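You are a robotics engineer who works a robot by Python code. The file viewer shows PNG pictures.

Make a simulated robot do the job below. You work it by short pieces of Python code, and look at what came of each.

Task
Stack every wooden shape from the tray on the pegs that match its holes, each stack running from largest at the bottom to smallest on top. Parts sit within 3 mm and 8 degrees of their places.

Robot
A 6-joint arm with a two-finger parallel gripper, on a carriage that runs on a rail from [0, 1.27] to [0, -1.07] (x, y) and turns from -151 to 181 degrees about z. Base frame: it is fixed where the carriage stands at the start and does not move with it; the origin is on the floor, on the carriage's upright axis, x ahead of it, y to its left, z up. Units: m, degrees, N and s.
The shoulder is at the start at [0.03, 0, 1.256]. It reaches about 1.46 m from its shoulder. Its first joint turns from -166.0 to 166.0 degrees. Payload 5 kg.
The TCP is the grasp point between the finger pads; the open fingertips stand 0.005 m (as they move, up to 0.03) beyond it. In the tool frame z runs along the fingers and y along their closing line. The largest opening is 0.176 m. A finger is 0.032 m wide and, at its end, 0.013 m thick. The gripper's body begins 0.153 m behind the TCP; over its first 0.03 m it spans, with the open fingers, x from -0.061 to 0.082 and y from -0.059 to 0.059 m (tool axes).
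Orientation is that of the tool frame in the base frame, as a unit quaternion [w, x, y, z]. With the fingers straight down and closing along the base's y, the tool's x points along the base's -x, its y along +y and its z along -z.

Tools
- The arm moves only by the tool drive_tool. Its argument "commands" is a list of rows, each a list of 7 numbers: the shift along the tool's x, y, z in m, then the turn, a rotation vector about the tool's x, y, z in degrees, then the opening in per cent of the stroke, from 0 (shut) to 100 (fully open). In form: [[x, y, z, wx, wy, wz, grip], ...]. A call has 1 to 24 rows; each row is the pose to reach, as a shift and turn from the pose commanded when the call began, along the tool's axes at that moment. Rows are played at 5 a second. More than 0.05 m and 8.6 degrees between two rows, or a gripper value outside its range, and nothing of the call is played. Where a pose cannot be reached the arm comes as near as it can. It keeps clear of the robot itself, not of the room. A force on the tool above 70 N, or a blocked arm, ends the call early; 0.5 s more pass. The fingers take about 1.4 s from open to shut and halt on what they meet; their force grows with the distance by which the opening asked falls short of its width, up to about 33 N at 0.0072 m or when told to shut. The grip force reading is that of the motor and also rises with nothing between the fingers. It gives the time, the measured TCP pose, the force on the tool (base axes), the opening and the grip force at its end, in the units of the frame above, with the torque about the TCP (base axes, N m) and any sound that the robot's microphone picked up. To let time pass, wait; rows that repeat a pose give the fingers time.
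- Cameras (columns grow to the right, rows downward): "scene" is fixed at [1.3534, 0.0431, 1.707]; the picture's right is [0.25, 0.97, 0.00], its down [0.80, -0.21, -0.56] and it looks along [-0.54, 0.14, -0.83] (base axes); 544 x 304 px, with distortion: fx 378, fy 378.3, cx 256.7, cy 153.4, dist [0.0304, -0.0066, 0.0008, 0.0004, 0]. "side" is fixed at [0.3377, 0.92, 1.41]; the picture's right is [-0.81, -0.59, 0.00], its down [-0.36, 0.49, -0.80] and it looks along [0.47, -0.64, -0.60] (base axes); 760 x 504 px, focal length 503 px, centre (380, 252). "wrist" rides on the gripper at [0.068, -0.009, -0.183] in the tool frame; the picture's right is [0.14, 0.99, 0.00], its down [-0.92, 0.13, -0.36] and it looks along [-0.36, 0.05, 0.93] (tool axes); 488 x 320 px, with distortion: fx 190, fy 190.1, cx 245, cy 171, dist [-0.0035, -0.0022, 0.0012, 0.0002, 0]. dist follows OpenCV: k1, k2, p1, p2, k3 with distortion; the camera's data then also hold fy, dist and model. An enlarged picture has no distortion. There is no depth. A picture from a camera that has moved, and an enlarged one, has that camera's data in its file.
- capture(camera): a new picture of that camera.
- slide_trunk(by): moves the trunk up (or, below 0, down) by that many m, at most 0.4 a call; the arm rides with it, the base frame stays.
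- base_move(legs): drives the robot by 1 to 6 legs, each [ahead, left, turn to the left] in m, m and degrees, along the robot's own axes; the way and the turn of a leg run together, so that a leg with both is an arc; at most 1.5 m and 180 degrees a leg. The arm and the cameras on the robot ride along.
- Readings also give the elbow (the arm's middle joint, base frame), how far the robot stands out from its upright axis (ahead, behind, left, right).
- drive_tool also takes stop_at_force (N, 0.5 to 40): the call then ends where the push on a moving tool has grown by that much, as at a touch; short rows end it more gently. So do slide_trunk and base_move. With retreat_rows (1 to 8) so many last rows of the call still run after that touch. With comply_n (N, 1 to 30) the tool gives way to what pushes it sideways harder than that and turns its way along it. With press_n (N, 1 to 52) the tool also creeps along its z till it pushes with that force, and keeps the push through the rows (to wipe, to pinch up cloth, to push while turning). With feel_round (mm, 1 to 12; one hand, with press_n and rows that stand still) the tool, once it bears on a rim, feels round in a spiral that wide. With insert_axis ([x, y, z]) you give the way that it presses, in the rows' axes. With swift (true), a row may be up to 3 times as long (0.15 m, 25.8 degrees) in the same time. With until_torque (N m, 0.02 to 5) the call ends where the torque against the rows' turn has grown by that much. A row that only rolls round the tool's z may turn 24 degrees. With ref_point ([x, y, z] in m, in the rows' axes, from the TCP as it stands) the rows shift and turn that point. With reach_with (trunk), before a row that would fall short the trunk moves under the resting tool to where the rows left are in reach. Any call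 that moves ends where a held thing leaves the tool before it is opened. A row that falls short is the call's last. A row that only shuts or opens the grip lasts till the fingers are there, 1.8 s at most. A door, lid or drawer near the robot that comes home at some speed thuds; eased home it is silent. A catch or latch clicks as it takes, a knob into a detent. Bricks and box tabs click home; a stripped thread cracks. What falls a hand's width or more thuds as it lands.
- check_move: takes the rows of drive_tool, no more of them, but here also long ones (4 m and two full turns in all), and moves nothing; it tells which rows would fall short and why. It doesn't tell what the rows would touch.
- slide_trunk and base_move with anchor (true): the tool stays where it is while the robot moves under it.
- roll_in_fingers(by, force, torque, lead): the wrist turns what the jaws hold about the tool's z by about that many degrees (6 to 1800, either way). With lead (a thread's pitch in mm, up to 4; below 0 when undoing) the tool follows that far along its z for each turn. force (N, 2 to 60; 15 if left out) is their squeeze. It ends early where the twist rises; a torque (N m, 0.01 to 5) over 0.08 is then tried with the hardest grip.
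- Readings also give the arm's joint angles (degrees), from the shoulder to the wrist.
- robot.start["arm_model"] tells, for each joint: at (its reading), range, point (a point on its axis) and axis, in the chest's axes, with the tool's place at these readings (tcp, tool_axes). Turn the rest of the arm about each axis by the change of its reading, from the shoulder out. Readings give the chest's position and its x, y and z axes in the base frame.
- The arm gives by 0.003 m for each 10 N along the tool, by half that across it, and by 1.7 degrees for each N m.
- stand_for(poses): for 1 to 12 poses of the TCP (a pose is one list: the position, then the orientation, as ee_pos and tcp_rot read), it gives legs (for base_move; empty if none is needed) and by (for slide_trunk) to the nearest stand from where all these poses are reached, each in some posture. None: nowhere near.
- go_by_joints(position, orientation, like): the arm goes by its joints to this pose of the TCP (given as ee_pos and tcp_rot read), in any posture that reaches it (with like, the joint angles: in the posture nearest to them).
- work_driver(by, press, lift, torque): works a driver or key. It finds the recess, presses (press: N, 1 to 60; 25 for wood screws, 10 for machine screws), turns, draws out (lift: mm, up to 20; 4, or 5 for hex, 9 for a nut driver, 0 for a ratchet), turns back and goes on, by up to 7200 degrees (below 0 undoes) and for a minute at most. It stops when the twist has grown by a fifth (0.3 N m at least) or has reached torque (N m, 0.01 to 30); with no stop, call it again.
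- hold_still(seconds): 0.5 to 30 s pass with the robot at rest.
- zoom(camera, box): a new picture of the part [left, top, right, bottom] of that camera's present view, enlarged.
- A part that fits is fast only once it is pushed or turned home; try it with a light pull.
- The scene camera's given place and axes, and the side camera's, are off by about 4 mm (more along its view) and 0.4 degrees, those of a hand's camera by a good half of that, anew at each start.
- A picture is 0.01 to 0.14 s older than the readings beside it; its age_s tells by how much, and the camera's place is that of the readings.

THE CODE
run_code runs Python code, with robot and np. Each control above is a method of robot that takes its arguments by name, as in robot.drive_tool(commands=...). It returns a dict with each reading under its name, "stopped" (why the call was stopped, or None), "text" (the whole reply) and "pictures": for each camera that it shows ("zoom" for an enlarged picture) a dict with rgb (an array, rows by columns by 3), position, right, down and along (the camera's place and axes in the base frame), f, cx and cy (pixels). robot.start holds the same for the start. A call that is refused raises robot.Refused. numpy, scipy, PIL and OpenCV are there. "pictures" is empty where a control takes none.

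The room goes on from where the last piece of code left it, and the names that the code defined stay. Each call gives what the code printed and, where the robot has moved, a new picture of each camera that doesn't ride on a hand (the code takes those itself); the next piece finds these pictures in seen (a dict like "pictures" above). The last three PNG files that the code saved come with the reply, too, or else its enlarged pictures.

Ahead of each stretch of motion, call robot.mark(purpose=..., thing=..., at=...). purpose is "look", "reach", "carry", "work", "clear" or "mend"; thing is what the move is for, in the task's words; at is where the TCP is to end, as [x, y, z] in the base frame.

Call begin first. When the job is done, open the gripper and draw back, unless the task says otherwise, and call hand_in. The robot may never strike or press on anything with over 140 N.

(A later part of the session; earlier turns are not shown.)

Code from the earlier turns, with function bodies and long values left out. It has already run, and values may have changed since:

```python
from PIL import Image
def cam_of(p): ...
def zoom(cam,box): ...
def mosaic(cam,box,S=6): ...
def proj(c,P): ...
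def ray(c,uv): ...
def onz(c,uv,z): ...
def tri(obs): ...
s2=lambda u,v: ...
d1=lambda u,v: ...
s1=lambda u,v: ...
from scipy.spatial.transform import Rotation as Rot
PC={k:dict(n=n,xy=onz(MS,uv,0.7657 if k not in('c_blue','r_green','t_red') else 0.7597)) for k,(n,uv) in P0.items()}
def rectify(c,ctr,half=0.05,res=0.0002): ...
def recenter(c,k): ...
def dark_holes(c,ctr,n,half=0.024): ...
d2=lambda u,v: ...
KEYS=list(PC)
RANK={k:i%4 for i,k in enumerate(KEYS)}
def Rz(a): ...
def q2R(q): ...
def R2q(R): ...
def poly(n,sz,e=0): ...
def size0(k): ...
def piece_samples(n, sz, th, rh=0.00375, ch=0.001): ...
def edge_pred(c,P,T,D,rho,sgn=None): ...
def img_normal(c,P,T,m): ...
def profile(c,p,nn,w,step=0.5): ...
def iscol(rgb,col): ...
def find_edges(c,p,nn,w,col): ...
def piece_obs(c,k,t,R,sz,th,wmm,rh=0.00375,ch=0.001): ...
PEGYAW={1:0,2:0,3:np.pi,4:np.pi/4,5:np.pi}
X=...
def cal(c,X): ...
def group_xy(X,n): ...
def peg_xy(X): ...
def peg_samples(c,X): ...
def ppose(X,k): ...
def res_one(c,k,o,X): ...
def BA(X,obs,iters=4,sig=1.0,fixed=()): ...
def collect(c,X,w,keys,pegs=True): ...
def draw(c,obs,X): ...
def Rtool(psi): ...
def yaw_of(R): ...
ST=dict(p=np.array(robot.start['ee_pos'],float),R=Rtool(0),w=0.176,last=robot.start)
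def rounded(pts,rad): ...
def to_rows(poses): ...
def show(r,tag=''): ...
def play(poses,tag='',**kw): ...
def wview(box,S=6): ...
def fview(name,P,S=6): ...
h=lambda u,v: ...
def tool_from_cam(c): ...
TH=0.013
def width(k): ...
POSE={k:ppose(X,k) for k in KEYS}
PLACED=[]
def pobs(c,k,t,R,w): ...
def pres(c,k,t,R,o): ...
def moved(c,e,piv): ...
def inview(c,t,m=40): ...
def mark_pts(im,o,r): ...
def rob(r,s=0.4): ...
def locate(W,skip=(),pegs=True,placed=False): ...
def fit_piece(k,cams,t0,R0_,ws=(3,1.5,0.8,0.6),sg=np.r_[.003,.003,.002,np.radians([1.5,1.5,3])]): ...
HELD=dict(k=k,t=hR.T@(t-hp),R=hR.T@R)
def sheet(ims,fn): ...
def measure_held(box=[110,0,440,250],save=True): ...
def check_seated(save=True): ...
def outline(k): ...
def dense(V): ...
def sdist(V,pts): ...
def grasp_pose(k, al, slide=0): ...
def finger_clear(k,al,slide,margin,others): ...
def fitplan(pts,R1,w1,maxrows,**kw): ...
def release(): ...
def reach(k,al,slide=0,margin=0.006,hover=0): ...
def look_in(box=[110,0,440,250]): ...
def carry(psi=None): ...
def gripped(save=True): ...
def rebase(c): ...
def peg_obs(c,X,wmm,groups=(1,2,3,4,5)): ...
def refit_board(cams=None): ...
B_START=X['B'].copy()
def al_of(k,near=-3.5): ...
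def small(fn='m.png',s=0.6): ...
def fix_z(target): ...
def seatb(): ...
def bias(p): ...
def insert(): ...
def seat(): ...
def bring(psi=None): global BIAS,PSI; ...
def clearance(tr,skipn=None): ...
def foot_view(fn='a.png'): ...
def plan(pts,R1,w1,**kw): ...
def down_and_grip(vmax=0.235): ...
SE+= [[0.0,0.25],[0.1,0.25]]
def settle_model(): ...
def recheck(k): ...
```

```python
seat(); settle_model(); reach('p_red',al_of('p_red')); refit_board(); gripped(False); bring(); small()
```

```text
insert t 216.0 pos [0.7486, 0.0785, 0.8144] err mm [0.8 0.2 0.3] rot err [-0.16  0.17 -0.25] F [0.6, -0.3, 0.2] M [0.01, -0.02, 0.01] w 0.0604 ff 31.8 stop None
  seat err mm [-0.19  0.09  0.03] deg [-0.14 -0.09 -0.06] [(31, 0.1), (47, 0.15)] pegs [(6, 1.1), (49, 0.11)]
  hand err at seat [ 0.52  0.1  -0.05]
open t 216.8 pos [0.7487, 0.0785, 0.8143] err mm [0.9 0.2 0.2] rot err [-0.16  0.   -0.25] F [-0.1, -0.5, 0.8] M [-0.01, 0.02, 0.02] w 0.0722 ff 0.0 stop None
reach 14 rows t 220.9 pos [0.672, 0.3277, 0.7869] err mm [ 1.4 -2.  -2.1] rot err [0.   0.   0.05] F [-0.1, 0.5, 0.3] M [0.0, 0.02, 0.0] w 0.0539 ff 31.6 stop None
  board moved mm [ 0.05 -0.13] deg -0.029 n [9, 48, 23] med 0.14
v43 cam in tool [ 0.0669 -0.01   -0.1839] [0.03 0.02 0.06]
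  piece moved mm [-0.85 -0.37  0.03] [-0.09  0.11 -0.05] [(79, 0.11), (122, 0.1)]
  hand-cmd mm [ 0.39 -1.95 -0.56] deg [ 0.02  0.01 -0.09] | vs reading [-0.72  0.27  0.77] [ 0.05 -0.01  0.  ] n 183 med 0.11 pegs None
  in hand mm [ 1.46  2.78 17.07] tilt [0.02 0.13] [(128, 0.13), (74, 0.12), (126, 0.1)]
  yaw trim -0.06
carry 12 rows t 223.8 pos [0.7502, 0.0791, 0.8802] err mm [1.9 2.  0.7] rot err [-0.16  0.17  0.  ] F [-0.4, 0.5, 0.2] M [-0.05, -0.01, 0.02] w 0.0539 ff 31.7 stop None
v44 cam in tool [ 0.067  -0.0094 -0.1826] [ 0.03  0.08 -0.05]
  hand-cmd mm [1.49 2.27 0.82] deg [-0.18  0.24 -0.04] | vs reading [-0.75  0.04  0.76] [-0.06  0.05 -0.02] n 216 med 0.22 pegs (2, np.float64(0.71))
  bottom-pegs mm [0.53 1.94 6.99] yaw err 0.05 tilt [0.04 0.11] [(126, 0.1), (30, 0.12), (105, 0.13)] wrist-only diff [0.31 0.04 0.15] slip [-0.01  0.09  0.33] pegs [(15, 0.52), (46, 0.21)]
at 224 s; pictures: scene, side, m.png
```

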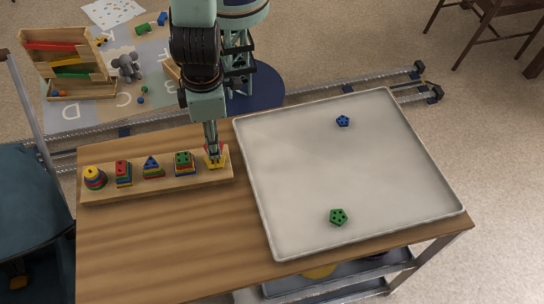

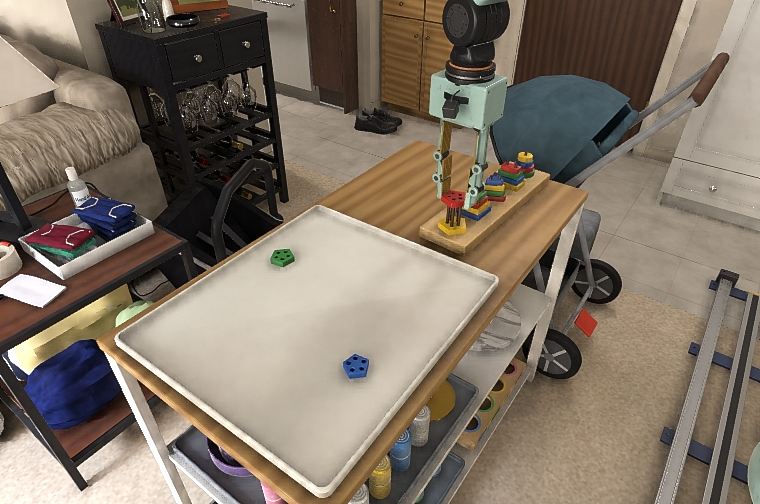

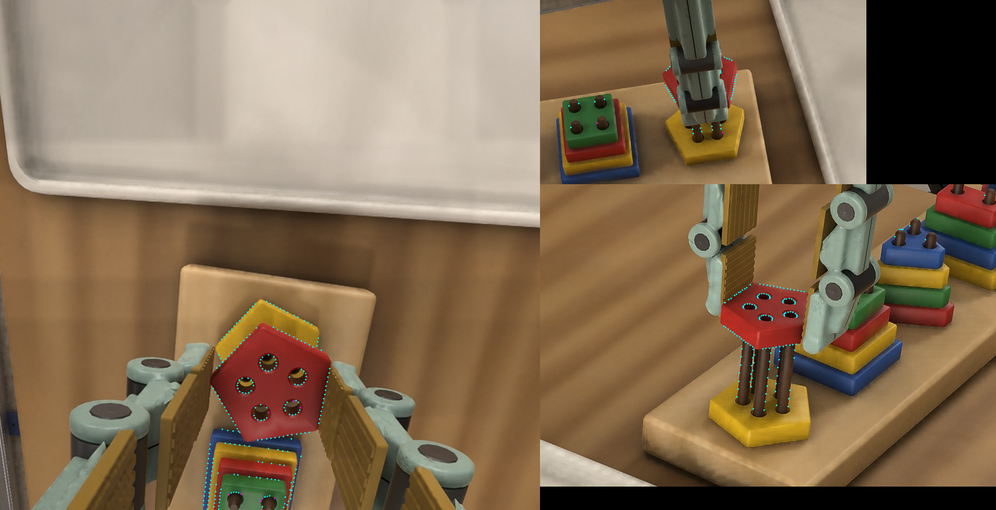

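```python
HELD['off'][1]+=0.00015
seat(); settle_model(); reach('p_green',al_of('p_green')); refit_board(); gripped(False); bring(); small()
```

```text
insert t 226.7 pos [0.7494, 0.0775, 0.8244] err mm [ 1.1  1.  -1.1] rot err [-0.16  0.   -0.05] F [1.0, 1.1, 0.1] M [0.05, -0.03, -0.01] w 0.0539 ff 32.1 stop None
  seat err mm [0.31 0.47 0.46] deg [-0.36 -0.39  0.12] [(28, 0.63), (45, 0.18)] pegs [(7, 0.5), (32, 1.68)]
  hand err at seat [0.92 1.22 0.16]
open t 227.5 pos [0.7493, 0.0775, 0.8245] err mm [ 1.  1. -1.] rot err [-0.17 -0.16  0.03] F [-0.5, -0.1, 0.2] M [-0.06, -0.01, 0.0] w 0.066 ff 0.0 stop None
reach 16 rows t 231.6 pos [0.994, 0.3649, 0.7887] err mm [ 2.3  0.4 -0.7] rot err [-0.08  0.31  0.06] F [-0.2, 0.3, 0.2] M [0.0, 0.02, -0.03] w 0.0476 ff 22.6 stop None
  board moved mm [0.56 0.08] deg -0.145 n [9, 29, 51] med 0.13
v45 cam in tool [ 0.0677 -0.0087 -0.1827] [-0.09  0.09 -0.01]
  piece moved mm [1.   0.45 0.01] [-0.07  0.09 -0.14] [(97, 0.24), (110, 0.09)]
  hand-cmd mm [ 2.13  0.28 -0.62] deg [ 0.01  0.26 -0.03] | vs reading [-0.95 -1.49  0.56] [ 0.01  0.   -0.01] n 108 med 0.17 pegs None
  in hand mm [ 0.3   2.39 17.41] tilt [ 0.22 -0.05] [(111, 0.16), (95, 0.21), (112, 0.11)]
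  yaw trim 0.1
carry 14 rows t 234.9 pos [0.7518, 0.0785, 0.8796] err mm [ 2.1  0.4 -0.3] rot err [-0.08 -0.08  0.15] F [0.1, 0.0, -0.2] M [-0.01, 0.0, 0.0] w 0.0476 ff 32.6 stop None
v46 cam in tool [ 0.0668 -0.0102 -0.1853] [ 0.02  0.05 -0.06]
  hand-cmd mm [1.11 0.47 0.81] deg [-0.13 -0.01  0.09] | vs reading [-0.54  0.06 -1.08] [-0.06  0.04 -0.04] n 261 med 0.33 pegs (4, np.float64(1.0))
  bottom-pegs mm [ 0.35 -0.46  6.41] yaw err -0.22 tilt [-0.39  0.2 ] [(120, 0.12), (26, 0.07), (103, 0.08)] wrist-only diff [0.19 0.53 0.83] slip [-0.02  0.17  0.43] pegs [(1, 0.99), (26, 0.11)]
at 235 s; pictures: scene, side, m.png
```

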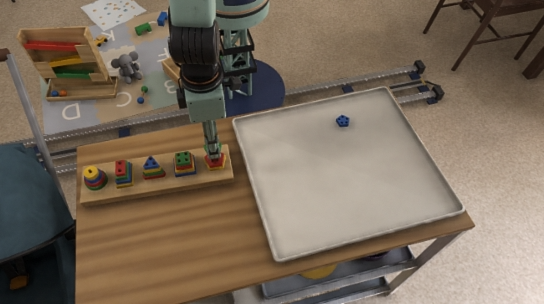

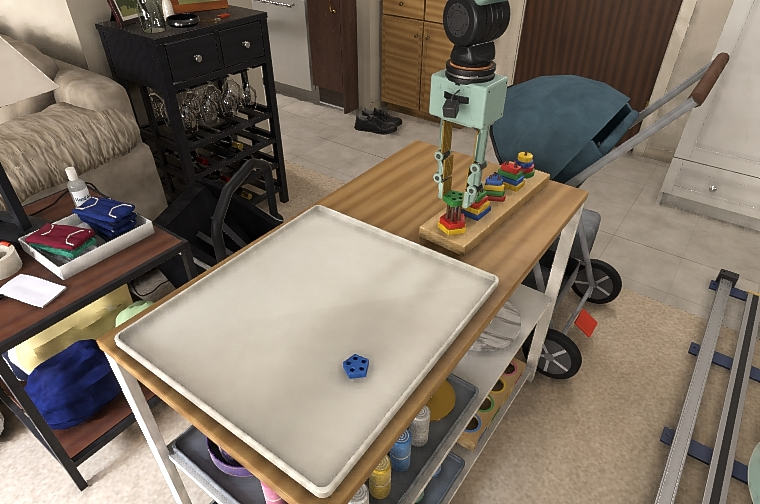

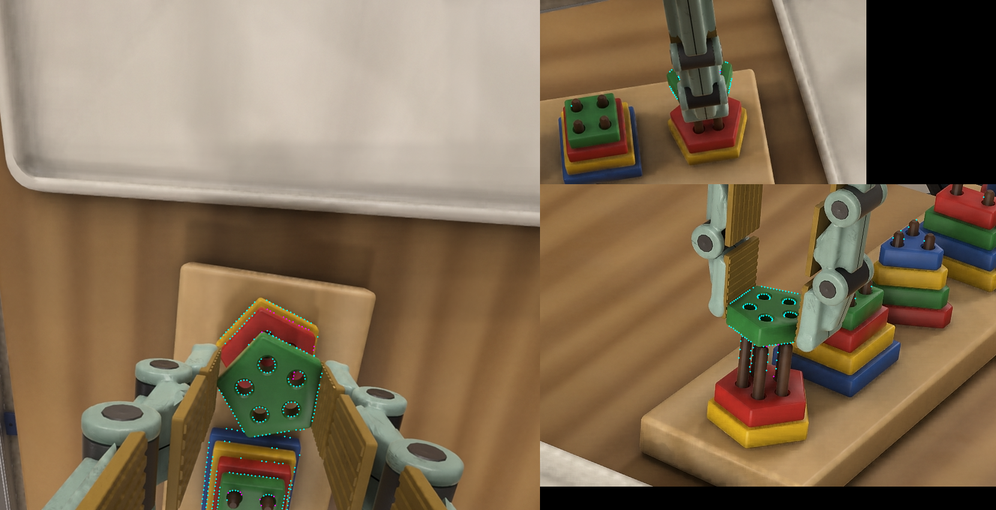

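```python
def nominal(k):
    n=PC[k]['n']; return group_xy(X,n)-[0,0,X['peg'][1]-TH*(RANK[k]+1)],Rz(X['B'][3]+PEGYAW[n])
def audit(keys,save=None):
    t0=nominal(keys[0])[0]+[0,0,0.02]; gs,gd=cal(fview('scene',t0),X),cal(fview('side',t0),X); out=[]
    for k in keys:
        t0,Rp=nominal(k); t,R,info=fit_piece(k,[gs,gd],t0,Rp,ws=(2,1,0.7)); POSE[k]=(t,R); out.append(t-t0)
        print('  ',k,'off mm',((t-t0)*1e3).round(2),'deg',np.degrees(Rot.from_matrix(R@Rp.T).as_rotvec()).round(2),info)
    return np.array(out)
o=audit(['p_yellow','p_red']); assert np.abs(o).max()<0.0009
seat(); settle_model(); reach('p_blue',al_of('p_blue')); refit_board(); audit(['p_yellow','p_red','p_green']); gripped(False); bring(); small()
```

```text
p_yellow off mm [-0.13 -0.11 -0.07] deg [ 0.1  -0.32  0.07] [(26, 0.15), (29, 0.08)]
   p_red off mm [-0.42  0.01 -0.02] deg [-0.11 -0.23  0.44] [(37, 0.61), (61, 0.23)]
insert t 237.2 pos [0.7518, 0.0792, 0.8389] err mm [ 2.2  1.1 -0.5] rot err [-0.16  0.01  0.28] F [-0.3, 0.0, -0.9] M [0.01, 0.04, 0.03] w 0.0476 ff 32.5 stop None
  seat err mm [ 0.34  0.01 -0.06] deg [-0.23 -0.36  0.03] [(22, 0.31), (47, 0.08)] pegs [(4, 0.79), (33, 0.14)]
  hand err at seat [ 1.12  0.31 -1.03]
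open t 238.0 pos [0.7518, 0.0792, 0.8389] err mm [ 2.2  1.1 -0.5] rot err [-0.24  0.09 -0.21] F [-0.6, 0.0, -1.1] M [0.03, -0.01, 0.02] w 0.0597 ff 0.1 stop None
reach 17 rows t 242.7 pos [0.6882, 0.5029, 0.7894] err mm [ 2.4 -0.6  0.3] rot err [0.17 0.15 0.26] F [1.3, 0.2, -0.3] M [0.01, 0.03, -0.01] w 0.0415 ff 31.5 stop None
  board moved mm [ 0.03 -0.13] deg -0.007 n [11, 18, 38] med 0.19
   p_yellow off mm [-0.22  0.08 -0.03] deg [ 0.11 -0.17 -0.07] [(27, 0.09), (29, 0.08)]
   p_red off mm [-1.04  0.5   0.29] deg [-0.13  0.41 -0.15] [(27, 0.14), (32, 0.07)]
   p_green off mm [ 0.2   0.07 -0.25] deg [-0.01  0.14 -0.5 ] [(84, 0.18), (59, 0.16)]
v47 cam in tool [ 0.0667 -0.0099 -0.1843] [-0.12  0.13 -0.07]
  piece moved mm [0.37 0.13 0.13] [ 0.14 -0.13  0.03] [(44, 0.08), (77, 0.07)]
  hand-cmd mm [ 1.03 -0.9   0.82] deg [0.23 0.01 0.22] | vs reading [-1.66 -0.36 -0.56] [-0.01 -0.   -0.03] n 135 med 0.1 pegs None
  in hand mm [ 0.45  2.03 18.45] tilt [-0.03 -0.01] [(129, 0.09), (44, 0.08), (76, 0.09)]
  yaw trim 0.12
carry 15 rows t 246.2 pos [0.7518, 0.0773, 0.8801] err mm [ 1.8 -0.5 -0.8] rot err [-0.16  0.01 -0.03] F [0.4, 0.3, -0.2] M [-0.02, -0.03, 0.0] w 0.0415 ff 32.0 stop None
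v48 cam in tool [ 0.0667 -0.0098 -0.1845] [ 0.09  0.04 -0.15]
  hand-cmd mm [ 1.39 -0.38 -0.15] deg [-0.15  0.13  0.01] | vs reading [-0.28  0.34 -0.69] [ 0.01  0.03 -0.03] n 261 med 0.2 pegs (1, np.float64(0.51))
  bottom-pegs mm [ 0.38 -0.86  5.8 ] yaw err 0.04 tilt [-0.    0.29] [(127, 0.12), (5, 0.1), (92, 0.09)] wrist-only diff [0.27 0.   0.36] slip [0.03 0.08 0.32] pegs [(3, 0.71), (25, 0.16)]
at 246 s; pictures: scene, side, m.png
```

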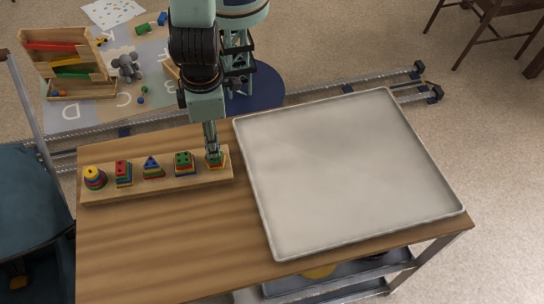

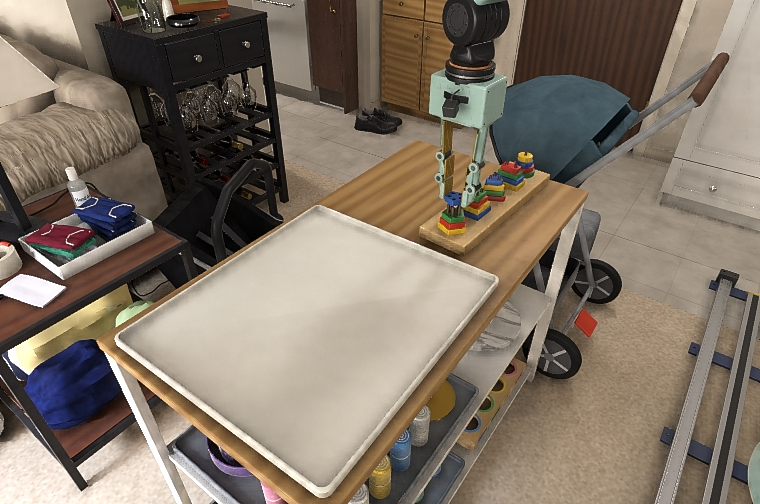

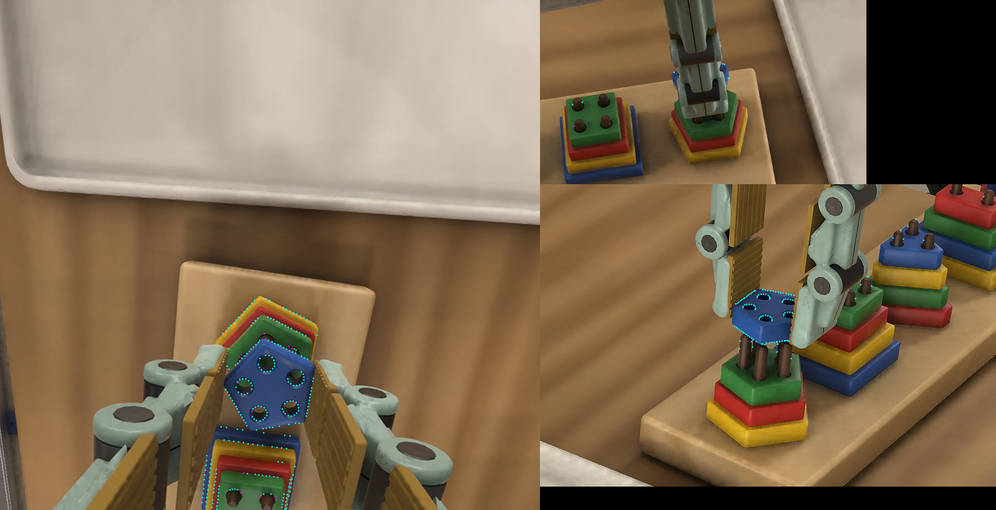

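```python
seat()
e=np.array([0.66,ST['p'][1],1.06]); robot.mark(purpose='clear',thing='stacks on the pegs',at=e.tolist())
tr=plan([ST['p']+[0,0,0.11],e],ST['R'],0.12,rad=[(0.07,0.08)],gripw=(0.03,0)); print(robot.check_move(commands=to_rows(tr))['text'])
play(tr,'back'); settle_model(); refit_board()
for i in range(5): audit(KEYS[4*i:4*i+4])
print('board total mm',((X['B']-B_START)[:2]*1e3).round(2),'deg',np.degrees(X['B'][3]-B_START[3]).round(2))
Image.fromarray(mosaic('scene',[70,135,245,212])['img']).save('a.png'); Image.fromarray(mosaic('side',[410,140,560,262])['img']).save('b.png')
```

```text
insert t 248.0 pos [0.7519, 0.0784, 0.8533] err mm [2.  0.4 0. ] rot err [-0.09 -0.24  0.01] F [-0.6, 0.6, 0.2] M [0.04, 0.0, 0.0] w 0.0415 ff 32.0 stop None
  seat err mm [0.26 0.13 0.83] deg [-0.55 -0.16 -0.11] [(7, 0.18), (51, 0.07)] pegs [(4, 0.65), (25, 0.16)]
  hand err at seat [1.03 0.3  0.13]
open t 248.6 pos [0.752, 0.0784, 0.8534] err mm [2.1 0.4 0.1] rot err [-0.08 -0.08  0.01] F [0.1, 0.0, 0.2] M [-0.02, -0.02, -0.01] w 0.0536 ff 0.1 stop None
every row is in reach
back t 250.8 pos [0.6621, 0.077, 1.0592] err mm [ 2.1 -1.  -0.8] rot err [-0.17 -0.16  0.01] F [0.0, 0.5, 0.3] M [0.0, 0.02, 0.02] w 0.1197 ff 0.0 stop None
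  board moved mm [-0.01  0.03] deg 0.009 n [9, 4, 34] med 0.19
   c_green off mm [-0.51  0.04 -0.13] deg [-0.14 -0.21 -0.  ] [(25, 0.14), (14, 0.13)]
   c_red off mm [-0.05 -0.07 -0.04] deg [-0.04 -0.35 -0.  ] [(21, 0.08), (19, 0.07)]
   c_blue off mm [-0.08  0.52 -0.11] deg [ 0.19 -0.31  0.  ] [(29, 0.1), (22, 0.1)]
   c_yellow off mm [ 0.21  0.3  -0.02] deg [ 0.01  0.02 -0.  ] [(51, 0.08), (47, 0.09)]
   r_yellow off mm [ 0.05  0.02 -0.13] deg [ 0.06 -0.6  -0.01] [(17, 0.12), (14, 0.1)]
   r_blue off mm [-0.13  0.2  -0.16] deg [-0.02 -0.06 -0.17] [(18, 0.07), (24, 0.04)]
   r_green off mm [-0.4  -0.12 -0.21] deg [ 0.54 -0.06 -0.19] [(26, 0.08), (30, 0.15)]
   r_red off mm [-0.1  -0.04 -0.03] deg [ 0.22 -0.09  0.25] [(64, 0.14), (44, 0.1)]
   t_red off mm [ 0.19  0.36 -0.06] deg [ 0.39  0.17 -0.2 ] [(19, 0.07), (12, 0.09)]
   t_green off mm [ 0.39  0.46 -0.18] deg [ 0.22  0.24 -0.37] [(17, 0.12), (12, 0.06)]
   t_yellow off mm [-0.24 -0.28 -0.11] deg [-0.17 -0.02  0.48] [(21, 0.04), (20, 0.09)]
   t_blue off mm [ 0.28  0.21 -0.24] deg [ 0.    0.24 -0.28] [(66, 0.13), (42, 0.12)]
   s_blue off mm [-0.5  -0.12 -0.13] deg [-0.04 -0.38 -0.08] [(27, 0.12), (21, 0.07)]
   s_yellow off mm [-0.43  0.23 -0.06] deg [ 0.04  0.1  -0.3 ] [(29, 0.27), (27, 0.04)]
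   s_red off mm [ 0.34  0.32 -0.18] deg [ 0.23 -0.13  0.16] [(17, 0.32), (8, 0.07)]
   s_green off mm [ 0.3  -0.2  -0.14] deg [0.18 0.26 0.14] [(77, 0.23), (40, 0.21)]
   p_yellow off mm [-0.16  0.01 -0.07] deg [ 0.15 -0.17 -0.02] [(23, 0.08), (29, 0.07)]
   p_red off mm [-1.04  0.49  0.27] deg [-0.    0.5  -0.29] [(26, 0.12), (31, 0.08)]
   p_green off mm [ 0.37  0.1  -0.18] deg [ 0.1  -0.76 -0.15] [(39, 0.05), (31, 0.1)]
   p_blue off mm [ 0.44 -0.06 -0.22] deg [ 0.1   0.33 -0.39] [(92, 0.16), (61, 0.13)]
board total mm [0.67 0.41] deg -0.11
at 251 s; pictures: scene, side, a.png, b.png
```

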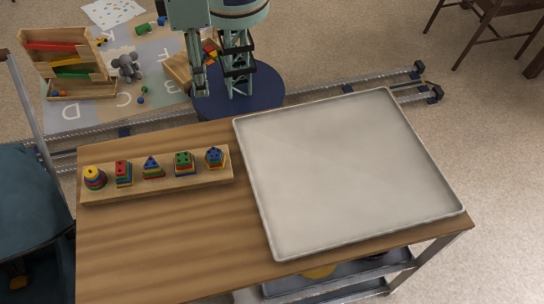

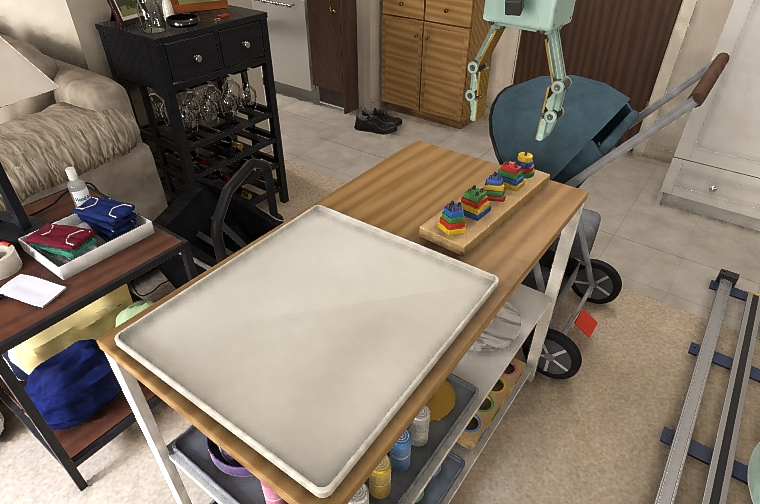

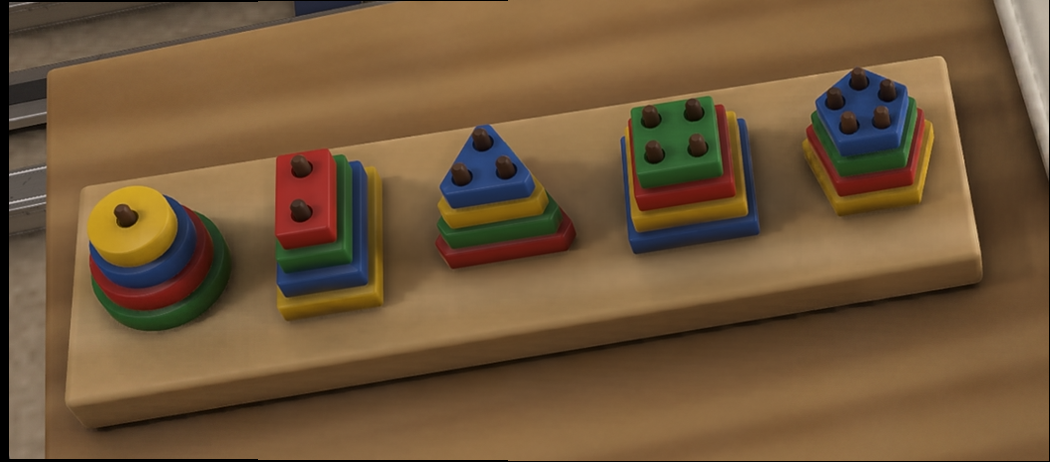

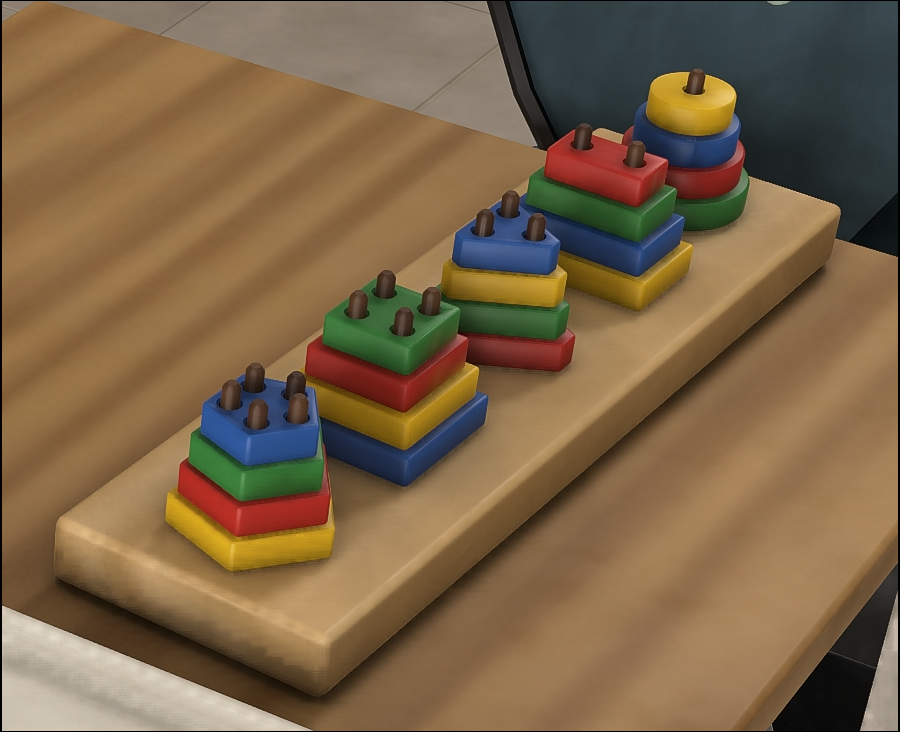

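Request:
hand_in()

```text
Handed in.
```

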